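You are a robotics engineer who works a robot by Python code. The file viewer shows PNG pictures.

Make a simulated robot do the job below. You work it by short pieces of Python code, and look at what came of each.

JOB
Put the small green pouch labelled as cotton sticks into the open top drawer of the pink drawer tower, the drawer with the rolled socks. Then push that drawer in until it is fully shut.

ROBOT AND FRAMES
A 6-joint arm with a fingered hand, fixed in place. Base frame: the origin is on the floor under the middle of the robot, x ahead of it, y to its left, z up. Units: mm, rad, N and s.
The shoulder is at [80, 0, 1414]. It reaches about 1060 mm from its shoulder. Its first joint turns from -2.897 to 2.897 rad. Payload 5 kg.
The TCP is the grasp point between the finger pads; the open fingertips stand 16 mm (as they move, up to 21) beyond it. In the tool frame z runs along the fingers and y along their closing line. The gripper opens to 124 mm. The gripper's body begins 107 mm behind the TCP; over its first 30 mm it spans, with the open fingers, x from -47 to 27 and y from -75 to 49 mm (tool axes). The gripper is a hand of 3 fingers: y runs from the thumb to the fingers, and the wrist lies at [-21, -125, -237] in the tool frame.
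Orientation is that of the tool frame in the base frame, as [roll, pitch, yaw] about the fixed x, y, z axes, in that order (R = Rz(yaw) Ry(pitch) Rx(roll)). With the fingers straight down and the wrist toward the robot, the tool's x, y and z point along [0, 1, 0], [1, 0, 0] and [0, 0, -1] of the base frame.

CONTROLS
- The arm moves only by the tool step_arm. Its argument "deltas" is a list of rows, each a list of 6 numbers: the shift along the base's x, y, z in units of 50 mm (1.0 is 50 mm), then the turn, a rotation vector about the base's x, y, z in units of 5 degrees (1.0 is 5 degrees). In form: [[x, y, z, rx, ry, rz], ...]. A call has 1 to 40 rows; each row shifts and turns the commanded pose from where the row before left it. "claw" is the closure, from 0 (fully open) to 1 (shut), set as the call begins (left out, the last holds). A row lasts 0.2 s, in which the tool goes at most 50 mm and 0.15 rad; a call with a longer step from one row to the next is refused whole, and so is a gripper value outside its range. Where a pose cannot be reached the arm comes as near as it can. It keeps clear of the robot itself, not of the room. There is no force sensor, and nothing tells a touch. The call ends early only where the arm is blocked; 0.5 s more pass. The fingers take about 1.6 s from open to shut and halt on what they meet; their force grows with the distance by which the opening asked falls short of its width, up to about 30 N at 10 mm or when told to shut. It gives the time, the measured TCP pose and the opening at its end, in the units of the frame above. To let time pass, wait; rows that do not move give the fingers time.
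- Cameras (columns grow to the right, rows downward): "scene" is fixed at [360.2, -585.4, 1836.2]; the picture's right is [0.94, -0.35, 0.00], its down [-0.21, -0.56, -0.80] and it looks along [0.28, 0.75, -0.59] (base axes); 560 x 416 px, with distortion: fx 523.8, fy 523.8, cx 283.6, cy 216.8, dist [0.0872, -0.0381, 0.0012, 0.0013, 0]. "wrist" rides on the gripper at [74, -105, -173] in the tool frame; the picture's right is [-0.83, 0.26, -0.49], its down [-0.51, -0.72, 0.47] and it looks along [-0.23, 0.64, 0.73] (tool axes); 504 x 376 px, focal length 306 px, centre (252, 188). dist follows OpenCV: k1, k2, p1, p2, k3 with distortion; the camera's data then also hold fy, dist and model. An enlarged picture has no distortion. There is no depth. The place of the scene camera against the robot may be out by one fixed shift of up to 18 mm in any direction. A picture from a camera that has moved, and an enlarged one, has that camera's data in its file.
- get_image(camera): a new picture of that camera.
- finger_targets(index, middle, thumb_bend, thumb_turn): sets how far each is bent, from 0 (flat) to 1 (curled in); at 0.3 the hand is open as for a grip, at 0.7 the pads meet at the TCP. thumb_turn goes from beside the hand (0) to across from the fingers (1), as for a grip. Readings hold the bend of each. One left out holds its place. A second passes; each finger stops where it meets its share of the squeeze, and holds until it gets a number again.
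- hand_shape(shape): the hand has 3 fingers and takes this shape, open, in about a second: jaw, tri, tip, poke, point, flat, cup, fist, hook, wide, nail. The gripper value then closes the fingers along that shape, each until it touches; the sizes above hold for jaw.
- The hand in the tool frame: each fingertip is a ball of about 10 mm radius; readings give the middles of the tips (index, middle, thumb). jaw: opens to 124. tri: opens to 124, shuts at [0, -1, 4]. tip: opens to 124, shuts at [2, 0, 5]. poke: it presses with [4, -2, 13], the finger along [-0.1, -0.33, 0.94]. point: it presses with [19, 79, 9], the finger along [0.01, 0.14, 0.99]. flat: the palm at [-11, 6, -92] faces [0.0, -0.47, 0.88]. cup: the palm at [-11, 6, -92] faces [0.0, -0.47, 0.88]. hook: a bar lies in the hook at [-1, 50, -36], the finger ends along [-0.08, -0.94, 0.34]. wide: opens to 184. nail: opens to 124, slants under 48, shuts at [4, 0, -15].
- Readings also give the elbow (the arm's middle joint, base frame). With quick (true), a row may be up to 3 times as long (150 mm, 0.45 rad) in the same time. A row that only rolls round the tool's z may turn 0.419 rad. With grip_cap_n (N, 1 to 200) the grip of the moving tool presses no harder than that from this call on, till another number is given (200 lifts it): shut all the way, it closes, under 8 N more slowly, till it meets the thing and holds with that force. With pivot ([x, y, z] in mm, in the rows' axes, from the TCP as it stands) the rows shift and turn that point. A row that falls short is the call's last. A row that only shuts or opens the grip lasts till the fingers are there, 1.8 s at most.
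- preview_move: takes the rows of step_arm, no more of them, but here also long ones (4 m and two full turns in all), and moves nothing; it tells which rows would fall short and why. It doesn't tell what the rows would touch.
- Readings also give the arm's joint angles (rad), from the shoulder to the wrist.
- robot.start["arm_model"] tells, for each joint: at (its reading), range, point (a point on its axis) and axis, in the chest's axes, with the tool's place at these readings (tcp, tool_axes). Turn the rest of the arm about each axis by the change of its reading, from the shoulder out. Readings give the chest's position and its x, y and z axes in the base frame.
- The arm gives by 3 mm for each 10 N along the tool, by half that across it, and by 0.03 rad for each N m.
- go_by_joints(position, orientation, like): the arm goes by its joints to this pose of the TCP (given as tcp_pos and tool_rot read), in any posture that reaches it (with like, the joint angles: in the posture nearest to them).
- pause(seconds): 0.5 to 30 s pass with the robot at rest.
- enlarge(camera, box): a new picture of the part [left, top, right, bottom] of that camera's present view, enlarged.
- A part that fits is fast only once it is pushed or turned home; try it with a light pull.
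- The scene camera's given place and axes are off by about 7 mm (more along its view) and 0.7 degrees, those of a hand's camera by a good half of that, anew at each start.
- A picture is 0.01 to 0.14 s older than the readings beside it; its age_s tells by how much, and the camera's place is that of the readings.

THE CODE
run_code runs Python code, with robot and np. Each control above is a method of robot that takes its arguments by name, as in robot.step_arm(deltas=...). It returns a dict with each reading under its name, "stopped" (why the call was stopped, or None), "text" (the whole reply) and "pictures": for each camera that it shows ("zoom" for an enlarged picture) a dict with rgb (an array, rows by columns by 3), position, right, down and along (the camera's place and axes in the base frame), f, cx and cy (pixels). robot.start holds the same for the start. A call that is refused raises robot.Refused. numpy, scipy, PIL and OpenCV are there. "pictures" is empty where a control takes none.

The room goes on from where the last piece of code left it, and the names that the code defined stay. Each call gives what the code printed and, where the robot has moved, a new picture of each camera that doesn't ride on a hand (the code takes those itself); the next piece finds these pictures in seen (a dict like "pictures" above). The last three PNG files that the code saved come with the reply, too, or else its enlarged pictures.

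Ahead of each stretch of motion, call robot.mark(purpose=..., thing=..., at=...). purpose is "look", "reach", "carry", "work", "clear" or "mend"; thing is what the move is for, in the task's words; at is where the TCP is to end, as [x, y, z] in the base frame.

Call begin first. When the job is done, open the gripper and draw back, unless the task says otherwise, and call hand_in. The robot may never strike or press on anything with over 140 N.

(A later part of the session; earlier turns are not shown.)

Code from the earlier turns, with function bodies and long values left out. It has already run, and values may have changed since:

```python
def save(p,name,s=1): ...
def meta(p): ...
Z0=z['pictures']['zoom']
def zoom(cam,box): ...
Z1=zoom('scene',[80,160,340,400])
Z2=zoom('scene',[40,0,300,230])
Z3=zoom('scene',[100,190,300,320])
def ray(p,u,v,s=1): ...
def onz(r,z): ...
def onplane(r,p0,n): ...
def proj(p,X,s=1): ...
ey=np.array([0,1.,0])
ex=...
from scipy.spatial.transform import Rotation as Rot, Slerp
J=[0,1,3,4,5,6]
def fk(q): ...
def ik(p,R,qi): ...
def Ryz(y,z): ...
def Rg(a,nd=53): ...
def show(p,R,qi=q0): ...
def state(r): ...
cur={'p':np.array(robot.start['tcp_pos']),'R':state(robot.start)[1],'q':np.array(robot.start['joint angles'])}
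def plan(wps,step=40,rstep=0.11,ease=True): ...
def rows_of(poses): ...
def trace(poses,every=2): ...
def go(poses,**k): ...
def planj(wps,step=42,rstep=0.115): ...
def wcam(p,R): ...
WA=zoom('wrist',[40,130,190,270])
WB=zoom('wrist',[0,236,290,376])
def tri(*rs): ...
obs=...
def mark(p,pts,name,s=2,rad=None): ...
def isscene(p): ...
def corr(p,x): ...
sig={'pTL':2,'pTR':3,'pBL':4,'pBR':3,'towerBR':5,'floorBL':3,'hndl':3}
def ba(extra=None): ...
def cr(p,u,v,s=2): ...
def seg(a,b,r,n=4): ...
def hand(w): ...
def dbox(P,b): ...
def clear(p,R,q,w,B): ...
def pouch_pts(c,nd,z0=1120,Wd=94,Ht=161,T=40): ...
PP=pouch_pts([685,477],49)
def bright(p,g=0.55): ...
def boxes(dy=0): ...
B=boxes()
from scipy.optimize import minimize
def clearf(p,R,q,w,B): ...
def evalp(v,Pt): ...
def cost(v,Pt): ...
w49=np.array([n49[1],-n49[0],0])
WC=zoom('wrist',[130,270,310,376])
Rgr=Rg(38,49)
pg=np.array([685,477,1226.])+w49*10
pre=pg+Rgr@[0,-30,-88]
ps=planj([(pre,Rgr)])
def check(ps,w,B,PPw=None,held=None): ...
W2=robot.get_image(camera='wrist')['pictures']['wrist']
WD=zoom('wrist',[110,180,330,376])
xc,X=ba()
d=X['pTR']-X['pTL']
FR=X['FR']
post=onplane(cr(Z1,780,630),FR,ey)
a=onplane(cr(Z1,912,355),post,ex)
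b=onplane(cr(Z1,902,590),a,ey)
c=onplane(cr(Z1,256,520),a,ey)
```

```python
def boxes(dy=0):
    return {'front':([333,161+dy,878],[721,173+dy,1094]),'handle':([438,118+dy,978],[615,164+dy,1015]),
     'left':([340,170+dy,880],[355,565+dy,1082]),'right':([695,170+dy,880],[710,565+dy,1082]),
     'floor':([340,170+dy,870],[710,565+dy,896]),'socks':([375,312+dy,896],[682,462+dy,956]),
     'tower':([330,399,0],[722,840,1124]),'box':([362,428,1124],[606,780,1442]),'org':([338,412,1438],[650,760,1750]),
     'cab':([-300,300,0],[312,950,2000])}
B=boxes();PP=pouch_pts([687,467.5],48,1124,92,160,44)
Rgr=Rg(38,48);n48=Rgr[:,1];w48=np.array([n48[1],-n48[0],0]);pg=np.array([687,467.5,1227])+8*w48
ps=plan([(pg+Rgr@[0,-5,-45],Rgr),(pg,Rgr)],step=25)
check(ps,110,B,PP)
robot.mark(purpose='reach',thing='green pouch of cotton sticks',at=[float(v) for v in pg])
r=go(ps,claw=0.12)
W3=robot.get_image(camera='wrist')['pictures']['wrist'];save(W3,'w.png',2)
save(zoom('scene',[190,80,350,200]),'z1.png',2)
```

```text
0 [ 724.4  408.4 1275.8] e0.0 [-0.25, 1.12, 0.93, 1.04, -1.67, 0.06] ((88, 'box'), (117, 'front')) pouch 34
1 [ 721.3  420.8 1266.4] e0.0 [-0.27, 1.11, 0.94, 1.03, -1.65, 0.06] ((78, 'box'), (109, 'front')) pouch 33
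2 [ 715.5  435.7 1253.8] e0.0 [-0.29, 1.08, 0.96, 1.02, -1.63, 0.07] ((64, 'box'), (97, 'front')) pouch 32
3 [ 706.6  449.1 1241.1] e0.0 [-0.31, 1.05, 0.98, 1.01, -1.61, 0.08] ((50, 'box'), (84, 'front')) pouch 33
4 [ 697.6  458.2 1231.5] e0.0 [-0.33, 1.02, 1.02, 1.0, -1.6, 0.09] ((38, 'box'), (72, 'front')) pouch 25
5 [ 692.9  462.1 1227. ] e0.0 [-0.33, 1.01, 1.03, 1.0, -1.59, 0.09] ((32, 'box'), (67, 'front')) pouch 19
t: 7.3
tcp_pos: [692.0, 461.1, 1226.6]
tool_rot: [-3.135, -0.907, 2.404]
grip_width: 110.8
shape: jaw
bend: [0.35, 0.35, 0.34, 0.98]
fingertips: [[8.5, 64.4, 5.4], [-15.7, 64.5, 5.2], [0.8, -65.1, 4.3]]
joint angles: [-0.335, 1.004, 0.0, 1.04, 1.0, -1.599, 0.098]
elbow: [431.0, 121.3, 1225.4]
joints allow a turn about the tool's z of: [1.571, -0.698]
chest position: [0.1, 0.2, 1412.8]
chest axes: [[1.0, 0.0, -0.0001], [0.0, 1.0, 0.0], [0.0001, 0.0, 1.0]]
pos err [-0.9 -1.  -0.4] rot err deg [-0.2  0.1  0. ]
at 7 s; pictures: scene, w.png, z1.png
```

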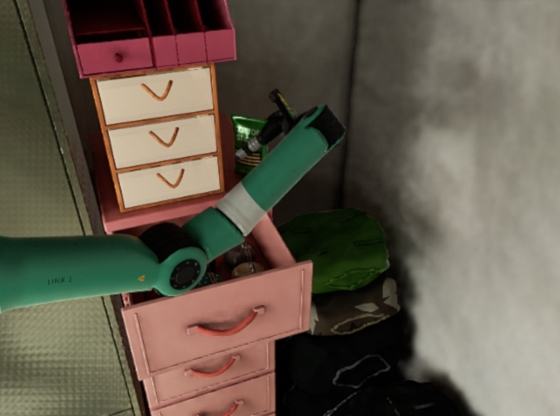

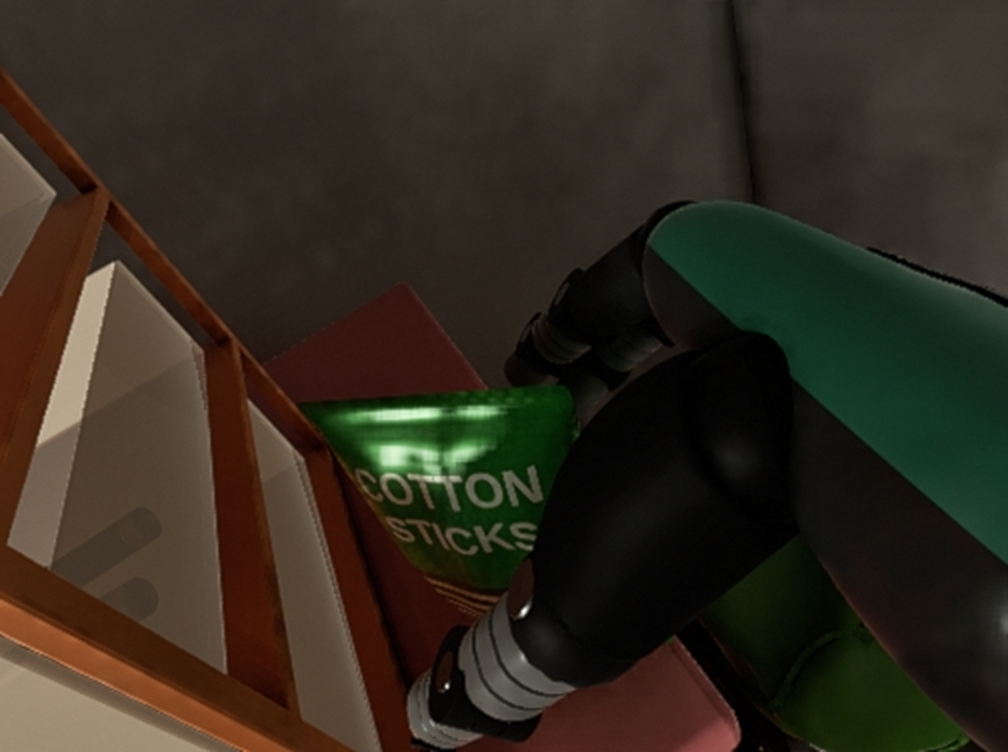

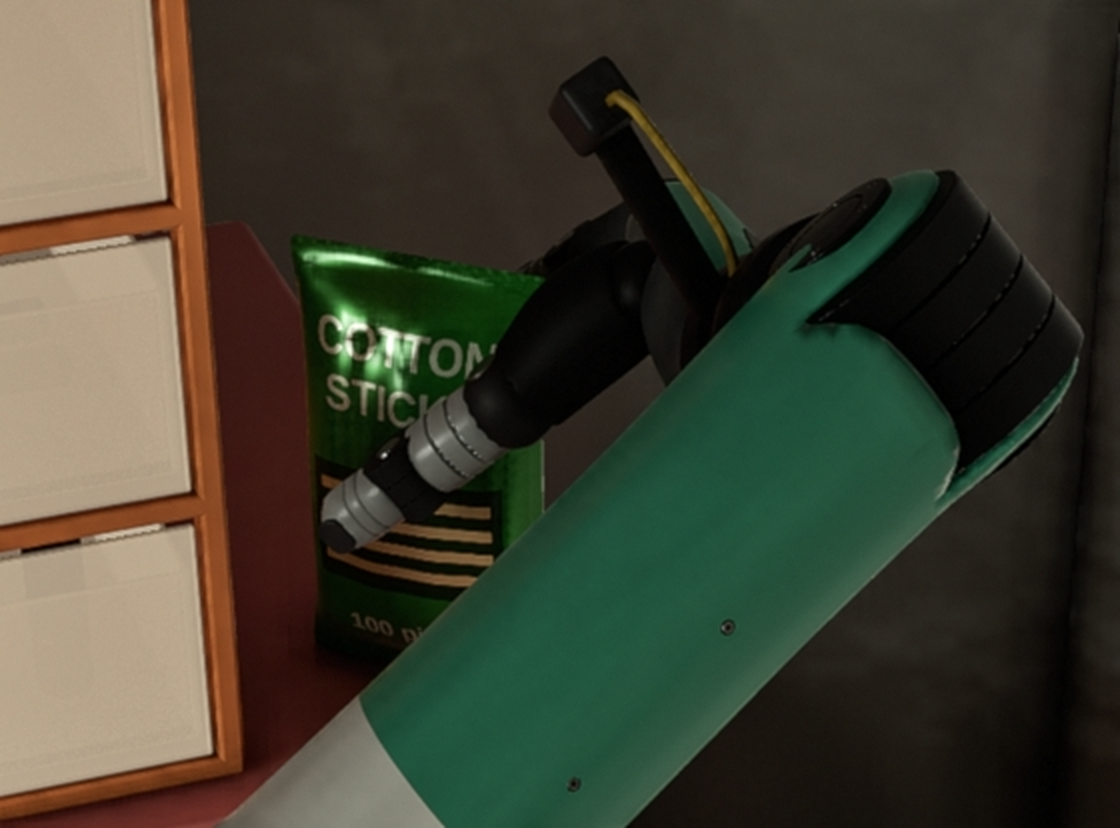

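```python
print([proj(corr(W3,xc),X[k],2) for k in ('pTL','pTR','N')])
r=robot.step_arm(deltas=[[0]*6],claw=1.0,grip_cap_n=12)
print(r['text'])
W4=robot.get_image(camera='wrist')['pictures']['wrist'];save(W4,'w.png',2)
save(zoom('scene',[190,80,350,200]),'z1.png',2)
```

```text
[array([298.3, 399.2]), array([567.2, 378.8]), array([533.5, 458.4])]
t: 10.4
tcp_pos: [692.1, 460.9, 1226.8]
tool_rot: [-3.138, -0.91, 2.407]
grip_width: 38.3
shape: jaw
bend: [0.6, 0.59, 0.57, 1.0]
fingertips: [[8.0, 25.5, 5.0], [-15.5, 25.6, 5.2], [0.2, -34.9, 3.3]]
joint angles: [-0.335, 1.005, 0.0, 1.038, 1.0, -1.599, 0.098]
elbow: [432.8, 120.2, 1226.9]
joints allow a turn about the tool's z of: [1.571, -0.698]
chest position: [0.1, 0.2, 1412.8]
chest axes: [[1.0, 0.0, -0.0001], [0.0, 1.0, -0.0001], [0.0001, 0.0001, 1.0]]
at 10 s; pictures: scene, w.png, z1.png
```

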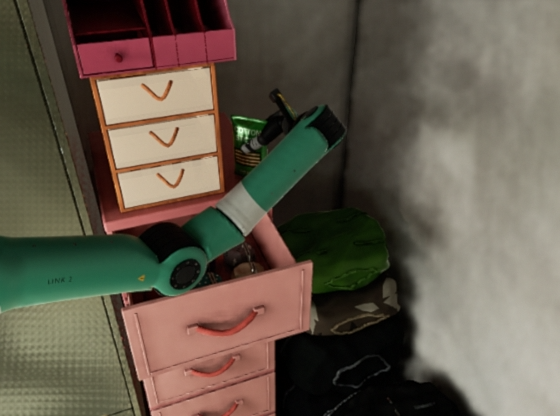

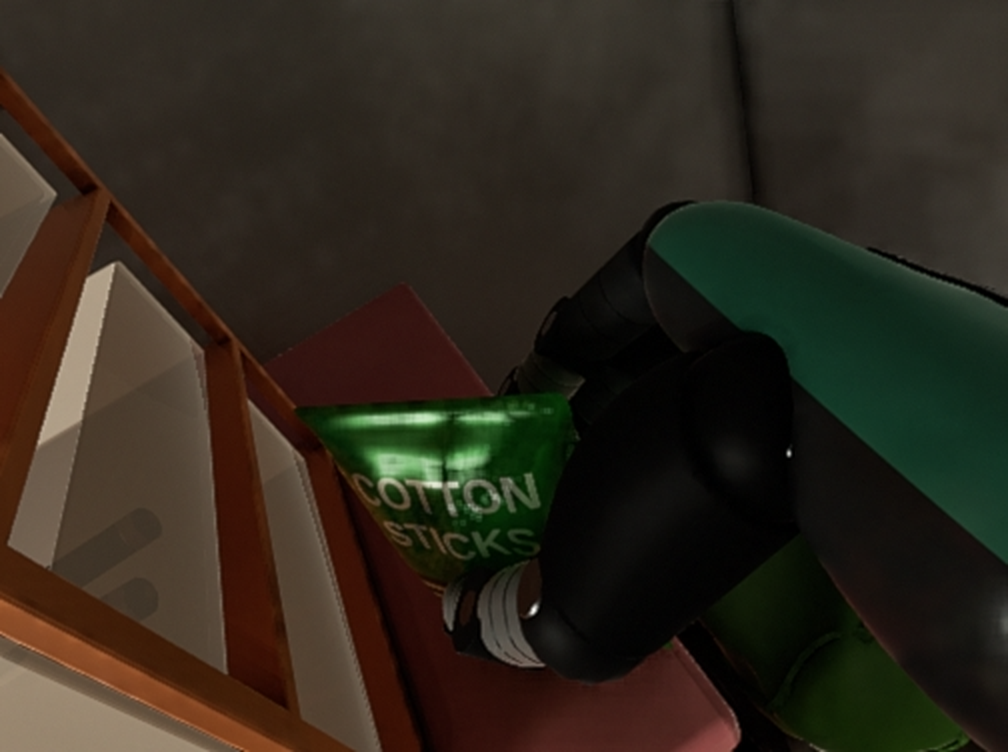

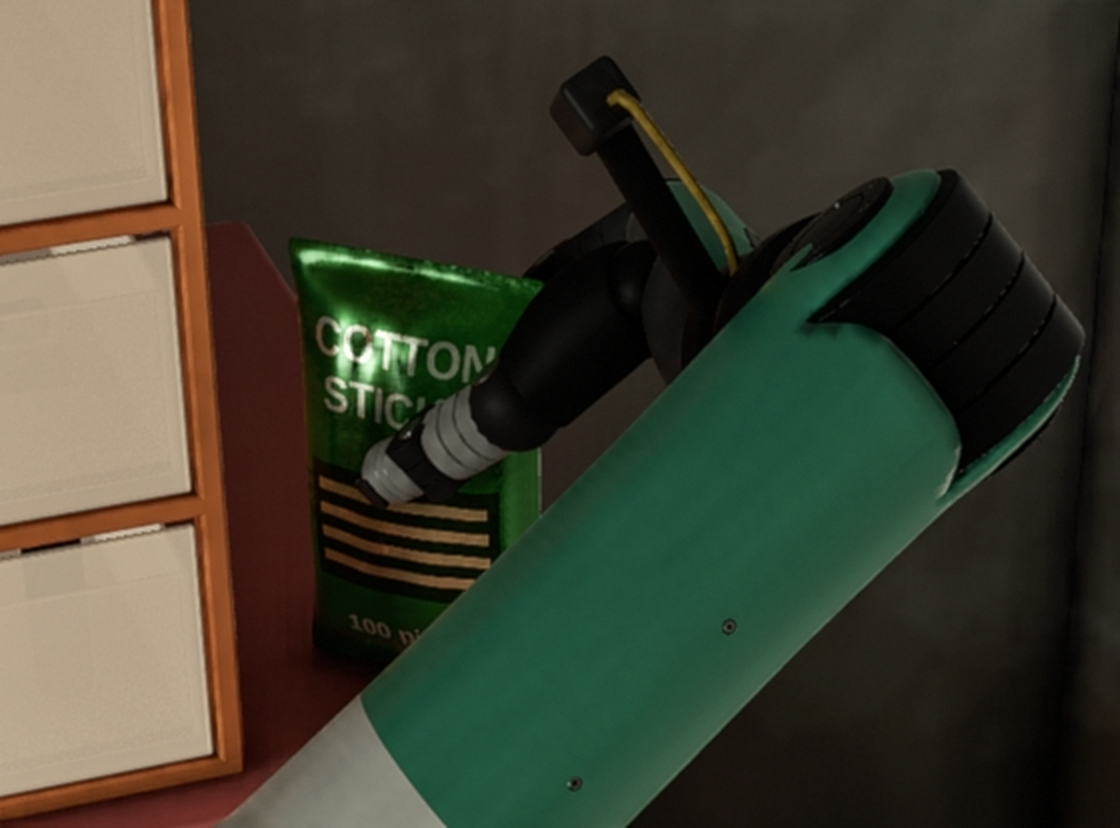

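```python
pgm,Rgm,qg=state(r)
Pt=(pouch_pts([687,467.5],48,1124,92,160,41)-pgm)@Rgm;Pt[:,1]+=-4.7-Pt[:,1].mean()
def evalp(v,Pt):
    nd,ty,tx,x,y=v
    R=Rg(90+ty,nd)@Rot.from_rotvec([np.radians(tx),0,0]).as_matrix();Pw=Pt@R.T;z=898-Pw[:,2].min();p=np.array([x,y,z])
    q,e=ik(p,R,[-.3,.35,0,1.9,.4,-1.7,-.5]);h,ar=clearf(p,R,q,75,B)
    pc=min(dbox(Pw+p,B[k]).min() for k in ('front','left','right','socks'))
    return (Pw+p)[:,2].mean()-896,h,ar,pc,q[5],e,z
for v in ([80,0,0,575,270],[75,0,0,575,272],[70,0,0,580,270],[80,5,0,570,275],[85,5,0,570,275],[70,0,5,580,272],[65,0,0,590,268],[80,0,-5,570,272]):
    print(v,np.round(evalp(v,Pt),2).tolist())
Rp=Rg(92,78);pp=np.array([575,273,898-(Pt@Rp.T)[:,2].min()]);print(pp)
wps=[(pg+[2,-8,22],Rgr),([665,345,1255],Rg(50,52)),([610,285,1205],Rg(70,60)),([582,275,1110],Rg(85,70)),(pp,Rp)]
ps=plan(wps,step=36);check(ps,40,B,held=Pt)
print(robot.preview_move(deltas=rows_of(ps))['text'])
```

```text
[80, 0, 0, 575, 270] [87.42, 20.14, 24.75, 17.71, -1.85, 0.0, 1003.89]
[75, 0, 0, 575, 272] [87.42, 23.25, 22.92, 19.91, -1.82, 0.0, 1003.89]
[70, 0, 0, 580, 270] [87.42, 22.79, 23.07, 17.88, -1.79, 0.0, 1003.89]
[80, 5, 0, 570, 275] [84.05, 25.82, 18.75, 20.24, -1.8, 0.0, 999.31]
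[85, 5, 0, 570, 275] [84.05, 24.82, 19.68, 18.79, -1.83, 0.0, 999.31]
[70, 0, 5, 580, 272] [87.27, 28.12, 12.99, 18.86, -1.85, 0.0, 1003.25]
[65, 0, 0, 590, 268] [87.42, 22.75, 22.8, 11.58, -1.76, 0.0, 1003.89]
[80, 0, -5, 570, 272] [87.24, 18.15, 33.03, 22.2, -1.8, 0.0, 1004.04]
[ 575.   273.  1002.2]
0 [ 694.4  458.8 1240.7] e0.0 [-0.33, 1.02, 1.04, 1.0, -1.61, 0.11] ((55, 'box'), (73, 'front')) held (14, 'tower')
1 [ 694.3  446.4 1250.5] e0.0 [-0.32, 1.03, 1.07, 1.0, -1.65, 0.11] ((55, 'box'), (77, 'front')) held (22, 'tower')
2 [ 687.8  414.5 1253.2] e0.0 [-0.29, 1.01, 1.16, 0.98, -1.72, 0.1] ((59, 'box'), (72, 'front')) held (22, 'tower')
3 [ 677.   376.2 1254.6] e0.0 [-0.25, 0.97, 1.27, 0.97, -1.81, 0.1] ((75, 'box'), (68, 'front')) held (21, 'tower')
4 [ 665.3  345.6 1255. ] e0.0 [-0.22, 0.95, 1.37, 0.96, -1.89, 0.08] ((77, 'box'), (67, 'front')) held (41, 'tower')
5 [ 651.9  324.4 1250.1] e0.0 [-0.21, 0.92, 1.46, 0.93, -1.95, 0.04] ((81, 'box'), (62, 'front')) held (65, 'tower')
6 [ 635.6  305.4 1236.9] e1.6 [-0.21, 0.87, 1.57, 0.89, -2.01, -0.02] ((89, 'box'), (52, 'front')) held (65, 'right')
7 [ 619.6  291.1 1219.1] e15.1 [-0.21, 0.8, 1.67, 0.85, -2.01, -0.1] ((90, 'box'), (41, 'front')) held (58, 'right')
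8 [ 607.   283.7 1199.5] e21.8 [-0.22, 0.74, 1.75, 0.8, -2.01, -0.19] ((88, 'box'), (32, 'front')) held (48, 'right')
9 [ 596.   279.4 1171.9] e20.1 [-0.24, 0.68, 1.81, 0.75, -2.01, -0.3] ((86, 'box'), (25, 'front')) held (36, 'right')
10 [ 586.8  276.4 1138.2] e12.3 [-0.26, 0.61, 1.86, 0.68, -2.01, -0.41] ((71, 'tower'), (22, 'front')) held (20, 'right')
11 [ 581.4  274.8 1104.9] e0.1 [-0.28, 0.56, 1.89, 0.62, -2.01, -0.52] ((58, 'tower'), (21, 'front')) held (19, 'right')
12 [ 578.3  273.9 1072.6] e0.0 [-0.29, 0.5, 1.89, 0.6, -1.95, -0.62] ((38, 'front'), (30, 'front')) held (19, 'right')
13 [ 576.   273.3 1039.5] e0.0 [-0.29, 0.44, 1.88, 0.58, -1.89, -0.71] ((33, 'front'), (27, 'front')) held (19, 'right')
14 [ 575.1  273.  1014.1] e0.0 [-0.3, 0.4, 1.87, 0.56, -1.85, -0.78] ((32, 'front'), (24, 'front')) held (13, 'floor')
15 [ 575.   273.  1002.2] e0.0 [-0.3, 0.38, 1.86, 0.56, -1.82, -0.82] ((29, 'front'), (22, 'front')) held (2, 'floor')
would fall short: row 8, 9 (row 8: joint 5 at its end (1 is at the shoulder); short by 26.0 mm and 0.087 rad; another posture of the arm reaches the last pose)
fingertips at the last pose, as now bent (base frame): [[571.0, 299.0, 997.0], [593.0, 295.0, 998.0], [566.0, 240.0, 998.0]]
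at 10 s; pictures: scene
```

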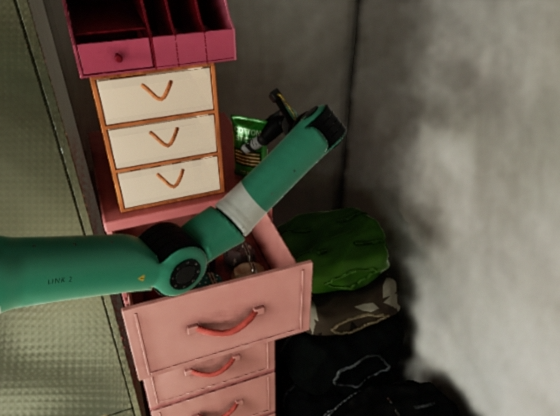

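```python
def Rf(a,nd,tx): return Rg(a,nd)@Rot.from_rotvec([np.radians(tx),0,0]).as_matrix()
def ev2(p,R):
    q,e=ik(p,R,[-.3,.6,0,1.7,.7,-1.8,-.3]);h,ar=clearf(p,R,q,45,B)
    pc=min(dbox(Pt@R.T+p,b).min() for k,b in B.items() if k!='floor')
    return h,ar,pc,q[5],e
def optw(v0,z,hmin=30,amin=42,pmin=28):
    v0=np.array(v0,float)
    def c(v):
        h,ar,pc,j,e=ev2(np.array([v[0],v[1],z]),Rf(*v[2:]))
        return max(0,hmin-h)**2+max(0,amin-ar)**2+max(0,pmin-pc)**2+(300*max(0,-1.94-j))**2+e*e+(((v-v0)/[6,6,3,3,3])**2).sum()
    s=minimize(c,v0,method='Nelder-Mead',options=dict(maxfev=300,initial_simplex=np.vstack([v0,v0+np.diag([15,10,-8,-8,-8])])))
    v=s.x;print(z,v,np.round(ev2(np.array([v[0],v[1],z]),Rf(*v[2:])),2).tolist());return np.array([v[0],v[1],z]),Rf(*v[2:])
w1=optw([660,345,48,52,-4],1252);w2=optw([610,295,65,60,-10],1195);w3=optw([575,277,80,70,-8],1100,28,38,25)
Rp=Rf(92,78,-3);pp=np.array([570,274,899-(Pt@Rp.T)[:,2].min()]);print(pp,ev2(pp,Rp))
wps=[(pg+[2,-8,24],Rgr),w1,w2,w3,(pp,Rp)]
ps=plan(wps,step=36);check(ps,40,B,held=Pt)
print(robot.preview_move(deltas=rows_of(ps))['text'])
```

```text
1252 [660. 345.  48.  52.  -4.] [74.81, 59.64, 33.41, -1.84, 0.0]
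1195 [610. 295.  65.  60. -10.] [87.46, 45.03, 40.11, -1.9, 0.0]
1100 [575. 277.  80.  70.  -8.] [45.5, 48.51, 28.21, -1.9, 0.0]
[ 570.   274.  1003.3] (np.float64(23.99481686258997), np.float64(26.668945317431138), np.float64(22.057423753232), np.float64(-1.7916711805665098), np.float64(3.286983545441565e-13))
0 [ 694.3  459.1 1241.5] e0.0 [-0.33, 1.03, 1.04, 1.0, -1.61, 0.11] ((55, 'box'), (73, 'front')) held (15, 'tower')
1 [ 694.3  447.5 1251.2] e0.0 [-0.32, 1.03, 1.07, 1.0, -1.64, 0.12] ((55, 'box'), (75, 'front')) held (23, 'tower')
2 [ 686.8  415.8 1251.7] e0.0 [-0.28, 0.98, 1.19, 0.99, -1.7, 0.12] ((57, 'box'), (65, 'front')) held (21, 'tower')
3 [ 674.1  376.9 1251.9] e0.0 [-0.24, 0.93, 1.33, 0.99, -1.77, 0.12] ((73, 'box'), (58, 'front')) held (19, 'tower')
4 [ 660.5  345.8 1252. ] e0.0 [-0.21, 0.89, 1.45, 1.0, -1.84, 0.12] ((75, 'box'), (56, 'front')) held (33, 'tower')
5 [ 645.4  325.4 1243.6] e0.0 [-0.19, 0.84, 1.56, 0.98, -1.88, 0.07] ((78, 'box'), (51, 'front')) held (52, 'tower')
6 [ 627.8  308.4 1222.6] e0.0 [-0.18, 0.76, 1.68, 0.95, -1.9, -0.01] ((85, 'box'), (44, 'front')) held (54, 'right')
7 [ 611.7  296.1 1197.9] e0.0 [-0.18, 0.69, 1.78, 0.91, -1.9, -0.09] ((88, 'box'), (41, 'front')) held (41, 'right')
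8 [ 597.8  288.  1172. ] e0.0 [-0.19, 0.63, 1.84, 0.88, -1.92, -0.2] ((85, 'tower'), (40, 'front')) held (29, 'right')
9 [ 584.6  281.5 1140.7] e0.0 [-0.2, 0.57, 1.88, 0.84, -1.92, -0.32] ((78, 'tower'), (41, 'front')) held (26, 'right')
10 [ 576.   277.5 1107.7] e0.0 [-0.21, 0.5, 1.91, 0.79, -1.91, -0.44] ((52, 'front'), (44, 'front')) held (29, 'right')
11 [ 572.9  275.8 1075.2] e0.0 [-0.23, 0.46, 1.91, 0.73, -1.89, -0.57] ((34, 'front'), (45, 'front')) held (27, 'right')
12 [ 570.9  274.5 1041.6] e0.0 [-0.25, 0.41, 1.9, 0.67, -1.85, -0.69] ((30, 'front'), (37, 'front')) held (25, 'right')
13 [ 570.1  274.1 1015.7] e0.0 [-0.27, 0.37, 1.89, 0.63, -1.81, -0.78] ((29, 'front'), (31, 'front')) held (14, 'floor')
14 [ 570.   274.  1003.3] e0.0 [-0.28, 0.35, 1.89, 0.6, -1.79, -0.82] ((24, 'front'), (27, 'front')) held (3, 'floor')
every row is in reach
fingertips at the last pose, as now bent (base frame): [[566.0, 300.0, 1000.0], [589.0, 297.0, 1000.0], [562.0, 241.0, 998.0]]
at 10 s; pictures: scene
```

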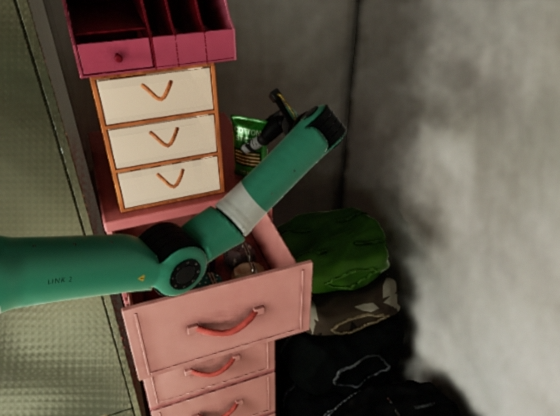

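```python
wps=[(pg+[2,-8,28],Rgr),(w1[0]+[0,0,4],w1[1]),w2,w3]
ps=plan(wps,step=34)
robot.mark(purpose='carry',thing='green pouch into the open top drawer',at=[float(v) for v in pp])
r=go(ps)
W5=robot.get_image(camera='wrist')['pictures']['wrist']
p5,R5,q5=state(r)
corn=(np.array([[*(np.array([687,467.5])+w48[:2]*u*46),z] for u in (-1,1) for z in (1124,1284)])-pgm)@Rgm;corn[:,1]=-4.7
mark(corr(bright(W5,0.7),xc),list(p5+corn@R5.T)+[X['lblTL'],X['lblTR'],X['star'],X['floorBL']],'w.png')
SD=zoom('scene',[110,130,380,370]);mark(corr(bright(SD,0.8),xc),list(p5+corn@R5.T),'z1.png')
```

```text
t: 13.6
tcp_pos: [574.6, 277.5, 1099.8]
tool_rot: [3.003, -0.173, 2.792]
grip_width: 29.9
shape: jaw
bend: [0.64, 0.63, 0.58, 1.0]
fingertips: [[9.1, 19.9, 4.0], [-15.0, 21.0, 4.3], [0.2, -27.3, 3.4]]
joint angles: [-0.22, 0.489, 0.0, 1.913, 0.775, -1.904, -0.475]
elbow: [305.0, 50.4, 1063.0]
joints allow a turn about the tool's z of: [1.222, -0.349]
chest position: [0.1, 0.1, 1412.8]
chest axes: [[1.0, 0.0, 0.0], [0.0, 1.0, 0.0], [0.0, 0.0, 1.0]]
pos err [-0.4  0.5 -0.2] rot err deg [-0.1 -0.1 -0. ]
w.png [605.3 276.9 987.6] 480.2 628.6
w.png [ 499.4  301.1 1105.2] 291.0 412.9
w.png [ 665.7  244.2 1048.8] 674.1 654.1
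w.png [ 559.9  268.4 1166.3] 563.0 399.9
w.png [ 626.4  400.  1120.7] 589.5 267.3
w.png [ 686.2  399.4 1120.7] 689.9 293.5
w.png [612.3 399.3 930.4] 440.9 477.2
w.png [355.1 556.4 897.2] 75.3 284.1
z1.png [605.3 276.9 987.6] 560.1 506.7
z1.png [ 499.4  301.1 1105.2] 377.5 382.9
z1.png [ 665.7  244.2 1048.8] 662.3 446.9
z1.png [ 559.9  268.4 1166.3] 480.1 313.5
at 14 s; pictures: scene, w.png, z1.png
```

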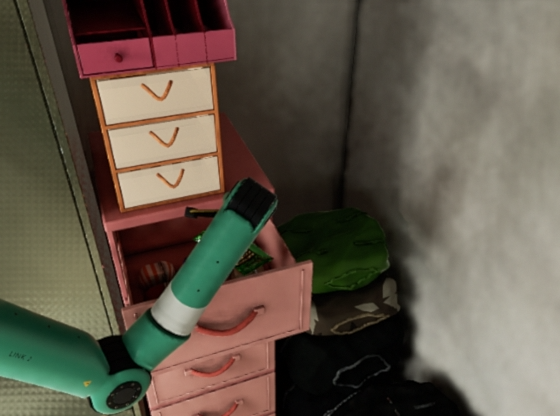

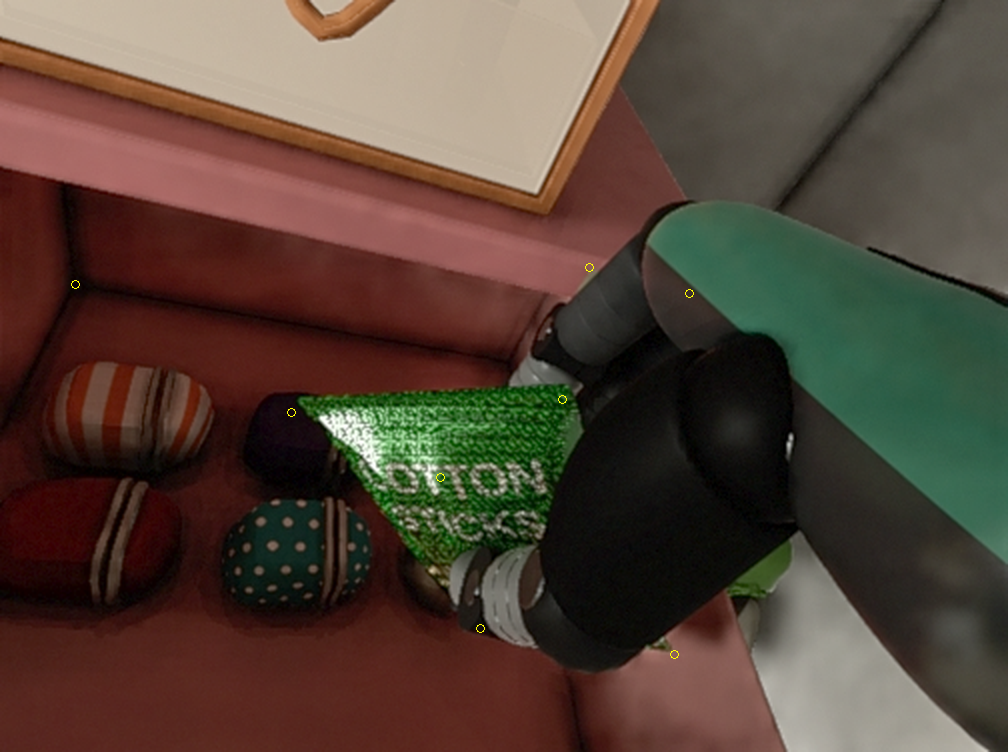

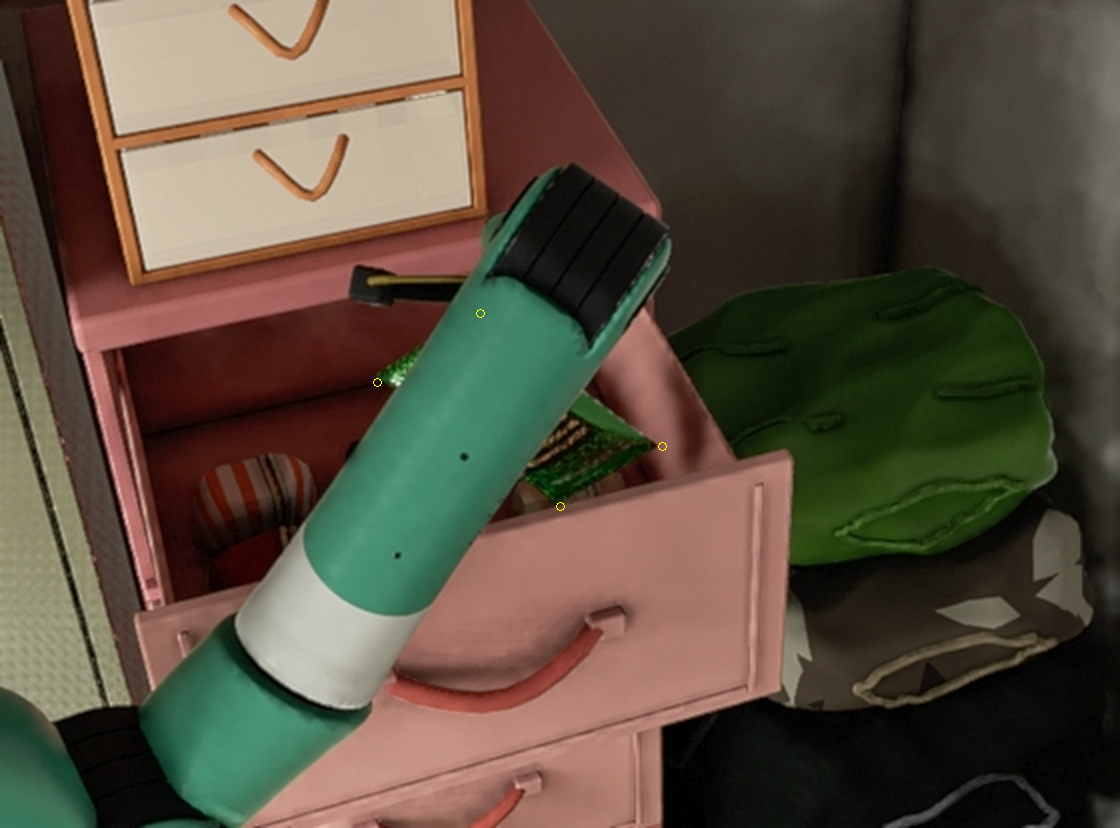

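```python
obs['floorBL'].append((W5,79,287,2));obs['boxBR'].append((W5,546,214,2));sig['boxBR']=1.5
obs['floorBR']=[(Z3,835,268,2),(W5,510,360,2)];sig['floorBR']=3
xc,X=ba()
zf=(X['floorBL'][2]+X['floorBR'][2])/2;print('floor',zf)
for uv in [(100,604),(290,609),(440,612)]: print('sock front',onz(cr(W5,*uv),zf+15))
print('right wall foot',onz(cr(W5,575,720),zf))
print('pouch corners now',tri(cr(SD,380,379),cr(W5,297,398)), onplane(cr(SD,557,501),p5+R5@[0,-3,0],R5[:,1]),onplane(cr(SD,655,445),p5+R5@[0,-3,0],R5[:,1]))
FR=X['FR'];post=onplane(cr(Z1,780,630),FR,ey);print('post',post)
a=onplane(cr(Z1,912,355),post,ex);print(a, 'now',onplane(cr(SD,791,457),post,ex))
```

```text
cost 6.767969713661672 scene [  9.1   6.4 -20.4] [-0.24, -0.34, -0.39] wrist [ 1.  -0.4 -0.6] [0.05, 0.23, 0.07]
pTL [ 652.6  497.7 1284. ] [1.7 5.3 3.3] [0.5, 0.1, 0.5]
pTR [ 721.   436.2 1285.4] [2.2 7.5 5. ] [0.7, 0.7, 0.5]
pBL [ 652.2  497.7 1123.9] [ 3.2 14.4  9.8] [1.8, 1.8]
pBR [ 720.1  435.5 1127. ] [2.7 6.8 4.3] [0.6, 0.6]
lblTL [ 626.6  399.3 1121.6] [1.4 3.1 2.7] [0.2, 0.2]
lblTR [ 686.4  398.9 1121.6] [1.3 2.6 2.6] [0.1, 0.1, 0.1]
lblBL [ 626.1  398.3 1103.2] [1.4 4.  3.5] [0.2, 0.2]
lblBR [ 686.6  398.6 1102.8] [1.3 2.6 2.8] [0.3, 0.3, 0.2]
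boxBR [ 605.8  428.1 1126.4] [1.5 3.6 2.6] [0.1, 0.1, 0.0]
towerBR [ 722.2  835.8 1125.3] [ 3.4 12.   5.2] [2.2, 1.1, 1.4]
floorBL [356.8 554.5 898.9] [3.5 8.5 8.1] [1.7, 0.4, 1.5]
blackTR [ 702.2  431.5 1213.8] [1.2 2.9 2.7] [0.1, 0.4, 0.3]
blackBR [ 704.   434.7 1167.2] [1.5 4.7 3.4] [0.1, 0.1]
star [612.7 398.3 932.3] [1.7 4.5 4.8] [0.1, 0.1]
star2 [661.3 424.3 944.2] [1.7 4.8 4.9] [0.2, 0.2]
hndl [ 515.4  427.2 1206. ] [2.8 7.9 5.3] [0.3, 0.3]
FR [ 722.   402.5 1124.6] [2.2 5.  5.2] [0.5, 1.8, 2.1]
boxmid [ 595.7  428.3 1236.1] [1.8 3.7 3.1] [0.3, 0.2, 0.3]
N [ 704.1  439.7 1263.5] [1.4 4.  3.1] [1.2, 0.5, 0.8]
floorBR [704.3 564.  891.1] [ 8.4 18.9 16.4] [1.4, 1.4]
floor 894.9885299606572
sock front [431.9 317.1 910. ]
sock front [524.2 316.  910. ]
sock front [612.3 315.6 910. ]
right wall foot [700.4 255.6 895. ]
pouch corners now (array([ 502. ,  310.8, 1100.7]), [1.2, 1.2]) [604.2 278.4 992.7] [ 662.2  247.3 1049.7]
post [719.8 402.5 576.2]
[ 719.8  164.9 1090. ] now [ 719.8  165.2 1090. ]
at 14 s; pictures: none, as the robot has not moved
```

```python
pp=np.array([568,272,997.])
ps=plan([(pp,Rp)],step=30);check(ps,40,B,held=Pt)
robot.mark(purpose='carry',thing='green pouch into the open top drawer',at=[float(v) for v in pp])
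r=go(ps)
W6=robot.get_image(camera='wrist')['pictures']['wrist'];save(bright(W6,0.7),'w.png',2)
SD=zoom('scene',[90,160,360,416]);save(bright(SD,0.8),'z1.png',2)
```

```text
0 [ 574.4  276.6 1091.4] e0.0 [-0.22, 0.48, 1.91, 0.76, -1.9, -0.51] ((41, 'front'), (46, 'front')) held (28, 'right')
1 [ 573.2  275.7 1073. ] e0.0 [-0.23, 0.45, 1.91, 0.73, -1.88, -0.57] ((33, 'front'), (45, 'front')) held (27, 'right')
2 [ 571.5  274.5 1048.5] e0.0 [-0.25, 0.42, 1.9, 0.69, -1.85, -0.66] ((30, 'front'), (40, 'front')) held (26, 'right')
3 [ 569.8  273.3 1024. ] e0.0 [-0.26, 0.38, 1.9, 0.65, -1.82, -0.74] ((27, 'front'), (35, 'front')) held (21, 'floor')
4 [ 568.6  272.4 1005.6] e0.0 [-0.27, 0.35, 1.89, 0.62, -1.8, -0.8] ((24, 'front'), (29, 'front')) held (4, 'floor')
5 [568. 272. 997.] e0.0 [-0.28, 0.34, 1.89, 0.6, -1.78, -0.83] ((18, 'front'), (27, 'front')) held (-3, 'floor')
t: 15.2
tcp_pos: [564.9, 272.1, 996.4]
tool_rot: [3.09, 0.038, 2.93]
grip_width: 29.9
shape: jaw
bend: [0.64, 0.63, 0.58, 1.0]
fingertips: [[9.1, 19.9, 4.0], [-15.0, 21.0, 4.3], [0.2, -27.3, 3.4]]
joint angles: [-0.281, 0.335, 0.0, 1.895, 0.599, -1.782, -0.827]
elbow: [246.1, 51.0, 1034.8]
joints allow a turn about the tool's z of: [2.094, -0.524]
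chest position: [0.0, 0.1, 1412.8]
chest axes: [[1.0, 0.0, 0.0], [0.0, 1.0, 0.0], [0.0, 0.0, 1.0]]
pos err [-3.1  0.1 -0.6] rot err deg [-0.1 -0.2 -0.1]
at 15 s; pictures: scene, w.png, z1.png
```

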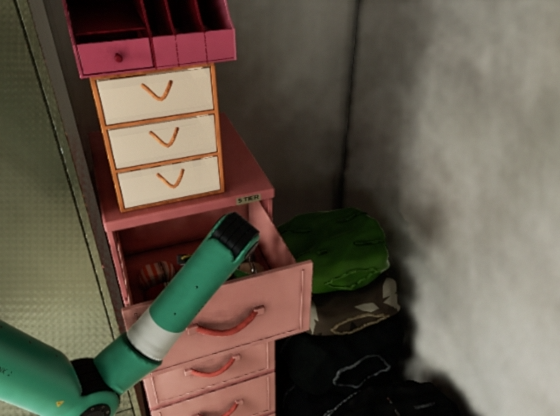

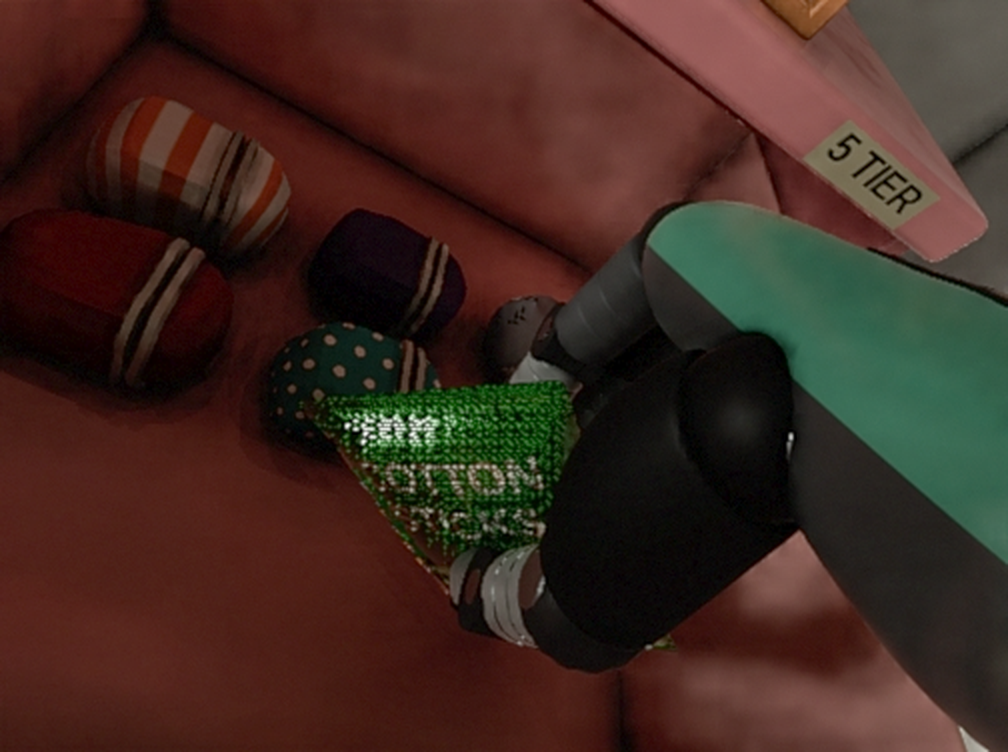

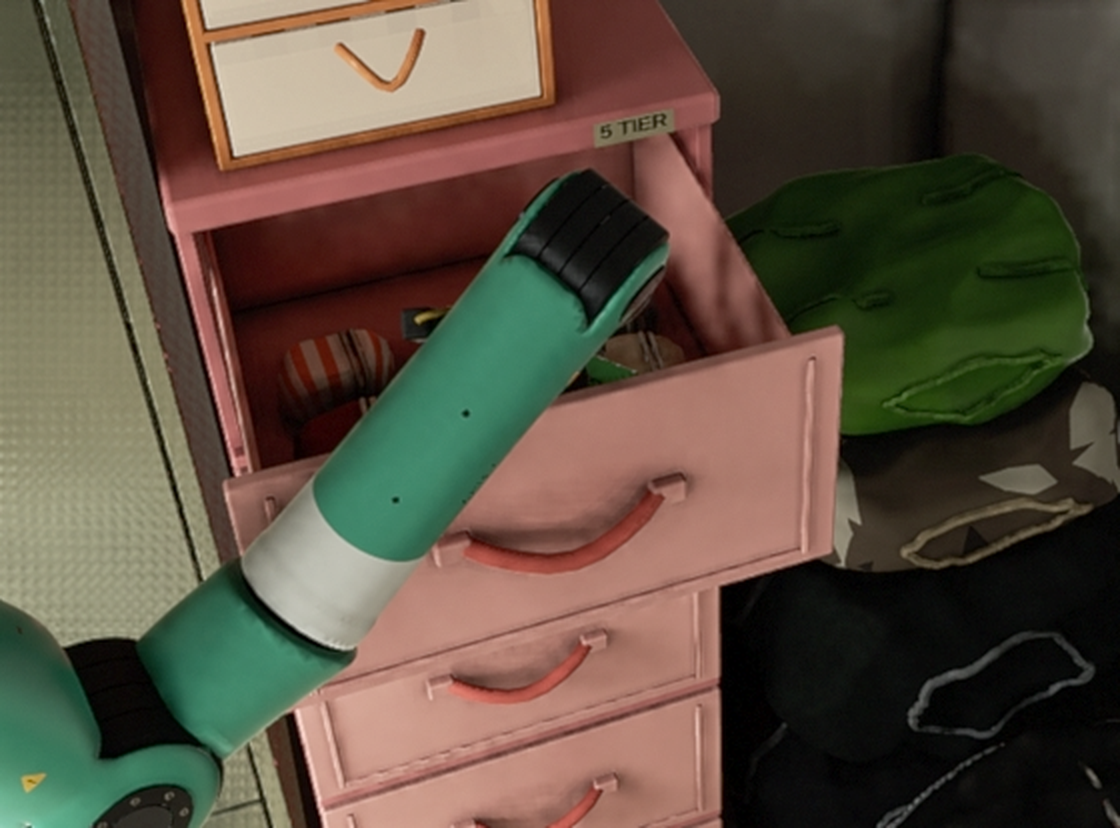

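```python
robot.mark(purpose='clear',thing='green pouch in the drawer',at=[float(v) for v in pp])
r=robot.step_arm(deltas=[[0]*6],claw=0.45);print(r['text'])
W7=robot.get_image(camera='wrist')['pictures']['wrist'];save(bright(W7,0.7),'w.png',2)
```

```text
t: 16.7
tcp_pos: [564.9, 272.1, 996.5]
tool_rot: [3.09, 0.037, 2.93]
grip_width: 66.2
shape: jaw
bend: [0.48, 0.48, 0.5, 1.0]
fingertips: [[8.9, 44.1, 4.8], [-16.2, 44.3, 4.3], [-0.2, -44.9, 3.1]]
joint angles: [-0.281, 0.335, 0.0, 1.894, 0.599, -1.782, -0.827]
elbow: [246.1, 51.0, 1034.8]
joints allow a turn about the tool's z of: [2.094, -0.524]
chest position: [0.0, 0.1, 1412.8]
chest axes: [[1.0, 0.0, 0.0], [0.0, 1.0, 0.0], [0.0, 0.0, 1.0]]
at 17 s; pictures: scene, w.png
```

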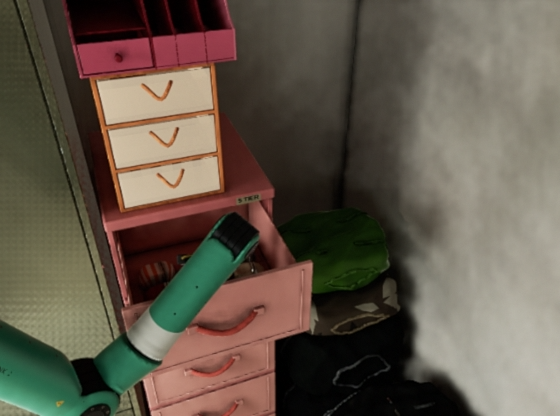

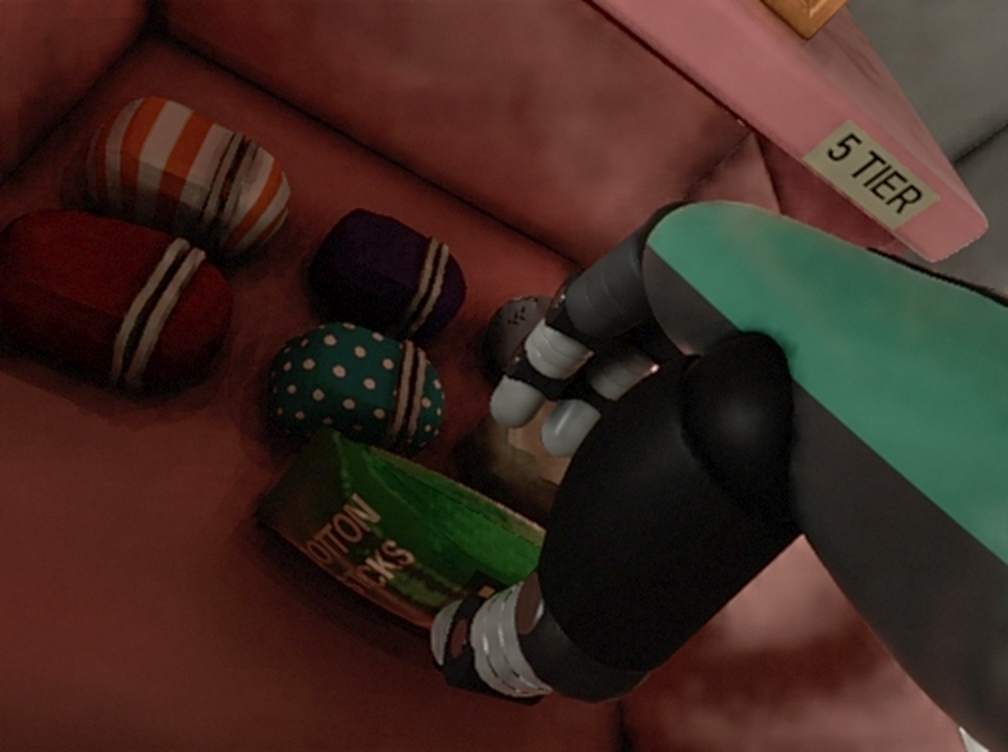

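```python
obs['lblTL'].append((W6,850,121,2));obs['lblTR'].append((W6,940,199,2));obs['lblBL'].append((W6,805,158,2));obs['floorBL'].append((W6,153,33,2))
xc,X=ba()
def lead(R):
    Ph,rh=hand(0);Y=(Ph@R.T)[:,1]+rh;tip=np.linalg.norm(Ph,axis=1)<25
    return Y[tip].max(),Y[~tip].max()
res=[]
for az in (50,60,70,80,90):
  for el in (15,25,35):
    z=np.array([np.cos(np.radians(az))*np.cos(np.radians(el)),np.sin(np.radians(az))*np.cos(np.radians(el)),-np.sin(np.radians(el))])
    for roll in (0,30,60,90):
        R=Ryz([0,0,1],z)@Rot.from_rotvec([0,0,np.radians(roll)]).as_matrix()
        if R[0,1]<-0.3 and roll>0: R=Ryz([0,0,1],z)@Rot.from_rotvec([0,0,-np.radians(roll)]).as_matrix()
        a,b=lead(R)
        if a-b<5: continue
        o=[];ok=True
        for y,dy in ((115,0),(164-a,0),(402-a,238)):
            p=np.array([545,y,1058.]);q,e=ik(p,R,cur['q']);Bn=boxes(dy);Bn.pop('front');Bn.pop('tower') 
            h,ar=clear(p,R,q,0,Bn);ok&=e<0.5 and h[0]>=10 and ar[0]>30;o.append((np.round(q[J],2).tolist(),h,ar))
        if ok: res.append((round(np.degrees(Rot.from_matrix(R@Rp.T).magnitude())),az,el,roll,round(a-b),o[0],o[2],R))
for x in sorted(res,key=lambda t:t[0])[:10]: print(x[:7])
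```

```text
cost 7.112178375080872 scene [  8.6   6.3 -20.3] [-0.26, -0.4, -0.38] wrist [ 0.9 -0.5 -1.1] [0.07, 0.27, 0.02]
pTL [ 652.7  497.5 1284.1] [1.7 5.2 3.1] [0.5, 0.2, 0.4]
pTR [ 721.1  436.1 1285.5] [2.2 7.5 4.8] [0.7, 0.7, 0.5]
pBL [ 652.5  497.3 1123.9] [ 3.2 14.4  9.6] [1.8, 1.8]
pBR [ 720.4  435.3 1127. ] [2.6 6.8 4.2] [0.6, 0.6]
lblTL [ 626.9  398.5 1121.9] [1.3 2.4 1.7] [0.3, 0.2, 0.2]
lblTR [ 686.7  398.4 1121.9] [1.2 2.2 1.7] [0.1, 0.2, 0.3, 0.2]
lblBL [ 626.4  397.9 1103.2] [1.3 2.5 1.8] [0.1, 0.2, 0.0]
lblBR [ 686.9  398.3 1102.8] [1.2 2.5 2.4] [0.2, 0.3, 0.2]
boxBR [ 606.   428.  1126.3] [1.5 3.6 2.5] [0.1, 0.3, 0.4]
towerBR [ 722.5  835.7 1125.3] [ 3.4 12.   5.1] [2.2, 1.1, 1.3]
floorBL [356.9 555.1 897.3] [3.1 8.1 7.1] [1.9, 0.6, 0.8, 1.2]
blackTR [ 702.4  431.3 1213.9] [1.2 2.8 2.4] [0.2, 0.4, 0.3]
blackBR [ 704.2  434.4 1167.3] [1.4 4.5 3.1] [0.1, 0.1]
star [613.1 397.9 932.3] [1.5 4.3 4.3] [0.1, 0.1]
star2 [661.8 423.8 944.3] [1.5 4.6 4.4] [0.2, 0.2]
hndl [ 515.6  426.9 1206. ] [2.7 7.8 5.1] [0.2, 0.2]
FR [ 722.3  402.3 1124.6] [2.1 5.  5. ] [0.4, 1.8, 2.1]
boxmid [ 595.8  428.1 1236.1] [1.8 3.6 2.9] [0.3, 0.3, 0.3]
N [ 704.3  439.6 1263.5] [1.4 3.9 2.9] [1.1, 0.5, 0.8]
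floorBR [705.6 566.2 889.3] [ 8.2 18.5 16.2] [1.5, 1.5]
(56, 90, 35, 30, 6, ([0.34, 0.12, 1.81, 1.55, -1.61, -0.79], (23, 'handle'), (182, 'handle')), ([-0.27, 0.1, 1.84, 1.31, -1.05, -0.71], (23, 'handle'), (175, 'cab')))
(59, 80, 35, 30, 7, ([0.35, 0.01, 1.94, 1.49, -1.46, -0.77], (23, 'handle'), (186, 'handle')), ([-0.33, 0.0, 1.95, 1.17, -0.85, -0.6], (23, 'handle'), (157, 'cab')))
(62, 70, 25, 0, 8, ([0.35, 0.03, 1.77, 1.78, -1.53, -1.34], (22, 'handle'), (182, 'handle')), ([-0.3, 0.01, 1.79, 1.65, -0.9, -1.44], (18, 'handle'), (167, 'cab')))
(62, 80, 25, 0, 9, ([0.33, 0.14, 1.64, 1.81, -1.68, -1.33], (22, 'handle'), (177, 'handle')), ([-0.25, 0.11, 1.67, 1.7, -1.11, -1.43], (18, 'handle'), (180, 'cab')))
(63, 90, 25, 0, 9, ([0.3, 0.25, 1.5, 1.84, -1.83, -1.33], (22, 'handle'), (169, 'handle')), ([-0.23, 0.22, 1.53, 1.74, -1.31, -1.43], (18, 'handle'), (181, 'handle')))
(64, 60, 25, 0, 8, ([0.35, -0.08, 1.89, 1.74, -1.36, -1.37], (21, 'handle'), (183, 'handle')), ([-0.37, -0.07, 1.89, 1.6, -0.66, -1.45], (18, 'handle'), (139, 'cab')))
(64, 70, 35, 30, 9, ([0.34, -0.1, 2.05, 1.42, -1.29, -0.74], (23, 'handle'), (186, 'handle')), ([-0.42, -0.07, 2.03, 0.93, -0.64, -0.42], (23, 'handle'), (121, 'cab')))
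(65, 90, 25, 30, 10, ([0.34, 0.1, 1.71, 1.71, -1.57, -0.86], (23, 'handle'), (180, 'handle')), ([-0.27, 0.07, 1.74, 1.57, -0.98, -0.9], (21, 'handle'), (176, 'cab')))
(67, 50, 25, 0, 7, ([0.32, -0.19, 2.0, 1.7, -1.16, -1.4], (21, 'handle'), (167, 'handle')), ([-0.48, -0.14, 1.95, 1.54, -0.39, -1.45], (14, 'handle'), (98, 'cab')))
(68, 80, 25, 30, 11, ([0.35, -0.01, 1.84, 1.67, -1.41, -0.86], (23, 'handle'), (184, 'handle')), ([-0.33, -0.02, 1.85, 1.5, -0.75, -0.87], (20, 'handle'), (157, 'cab')))
at 17 s; pictures: none, as the robot has not moved
```

```python
def Rpush(az,el,roll):
    z=np.array([np.cos(np.radians(az))*np.cos(np.radians(el)),np.sin(np.radians(az))*np.cos(np.radians(el)),-np.sin(np.radians(el))])
    R=Ryz([0,0,1],z)@Rot.from_rotvec([0,0,np.radians(roll)]).as_matrix()
    if R[0,1]<-0.3: R=Ryz([0,0,1],z)@Rot.from_rotvec([0,0,-np.radians(roll)]).as_matrix()
    return R
RP=Rpush(90,28,35);print(RP.round(2).tolist(),lead(RP))
sl=Slerp([0,1],Rot.from_matrix([Rp,RP]))
up=(np.array([570,278,1100.]),sl(0.16).as_matrix())
wps2=[([566,245,1140],sl(0.42).as_matrix()),([558,165,1142],sl(0.8).as_matrix()),([550,112,1100],RP),([545,122,1058],RP)]
psA=plan([([569,276,1040],sl(0.04).as_matrix()),up],step=38);check(psA,66,B)
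sv=dict(cur);cur.update(p=up[0],R=up[1],q=ik(*up,cur['q'])[0])
psB=plan(wps2,step=38);check(psB,40,B)
cur.update(sv)
psC=[(np.array([545,y,1058.]),RP) for y in (200,290,388)]
print(robot.preview_move(deltas=rows_of(psA+psB+psC))['text'])
```

```text
[[-0.82, 0.57, 0.0], [0.27, 0.38, 0.88], [0.51, 0.72, -0.47]] (np.float64(20.8009767089098), np.float64(11.637870369302295))
0 [ 568.3  273.3 1008.2] e0.0 [-0.28, 0.35, 1.9, 0.62, -1.8, -0.81] ((24, 'front'), (29, 'front')) 
1 [ 568.8  275.5 1032.3] e0.0 [-0.27, 0.38, 1.92, 0.64, -1.83, -0.76] ((25, 'front'), (34, 'front')) 
2 [ 569.5  277.2 1064.5] e0.0 [-0.25, 0.41, 1.95, 0.71, -1.85, -0.69] ((25, 'front'), (42, 'front')) 
3 [ 569.8  277.9 1088.7] e0.0 [-0.23, 0.44, 1.97, 0.76, -1.86, -0.64] ((33, 'front'), (48, 'front')) 
4 [ 570.  278. 1100.] e0.0 [-0.22, 0.45, 1.98, 0.79, -1.86, -0.61] ((38, 'front'), (51, 'front')) 
0 [ 569.6  274.8 1107.1] e0.0 [-0.2, 0.44, 1.99, 0.82, -1.85, -0.59] ((44, 'front'), (56, 'front')) 
1 [ 568.6  266.9 1121.6] e0.0 [-0.16, 0.44, 2.0, 0.9, -1.83, -0.55] ((47, 'front'), (66, 'front')) 
2 [ 567.1  254.6 1136.1] e0.0 [-0.1, 0.42, 2.02, 0.99, -1.79, -0.5] ((49, 'front'), (80, 'front')) 
3 [ 565.5  240.2 1140.3] e0.0 [-0.03, 0.38, 2.03, 1.08, -1.74, -0.49] ((41, 'front'), (97, 'front')) 
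4 [ 563.8  222.9 1141.1] e0.0 [0.03, 0.33, 2.03, 1.17, -1.68, -0.49] ((29, 'front'), (114, 'front')) 
5 [ 562.   203.1 1141.6] e0.0 [0.1, 0.29, 2.02, 1.27, -1.64, -0.49] ((19, 'front'), (131, 'front')) 
6 [ 559.9  181.6 1141.9] e0.0 [0.16, 0.25, 2.0, 1.36, -1.6, -0.5] ((16, 'front'), (146, 'front')) 
7 [ 557.3  158.7 1141.1] e0.0 [0.23, 0.21, 1.98, 1.45, -1.57, -0.52] ((19, 'front'), (160, 'front')) 
8 [ 553.6  127.2 1123.6] e0.0 [0.31, 0.16, 1.92, 1.55, -1.56, -0.58] ((35, 'front'), (175, 'front')) 
9 [ 549.6  112.  1097.1] e0.0 [0.35, 0.11, 1.84, 1.63, -1.54, -0.65] ((30, 'front'), (186, 'handle')) 
10 [ 546.5  116.4 1071.8] e0.0 [0.34, 0.09, 1.8, 1.62, -1.54, -0.72] ((16, 'front'), (183, 'handle')) 
11 [ 545.  122. 1058.] e0.0 [0.33, 0.07, 1.78, 1.62, -1.53, -0.75] ((9, 'handle'), (179, 'handle')) 
every row is in reach
fingertips at the last pose, as now bent (base frame): [[561.0, 412.0, 1092.0], [582.0, 404.0, 1080.0], [517.0, 373.0, 1024.0]]
at 17 s; pictures: scene
```

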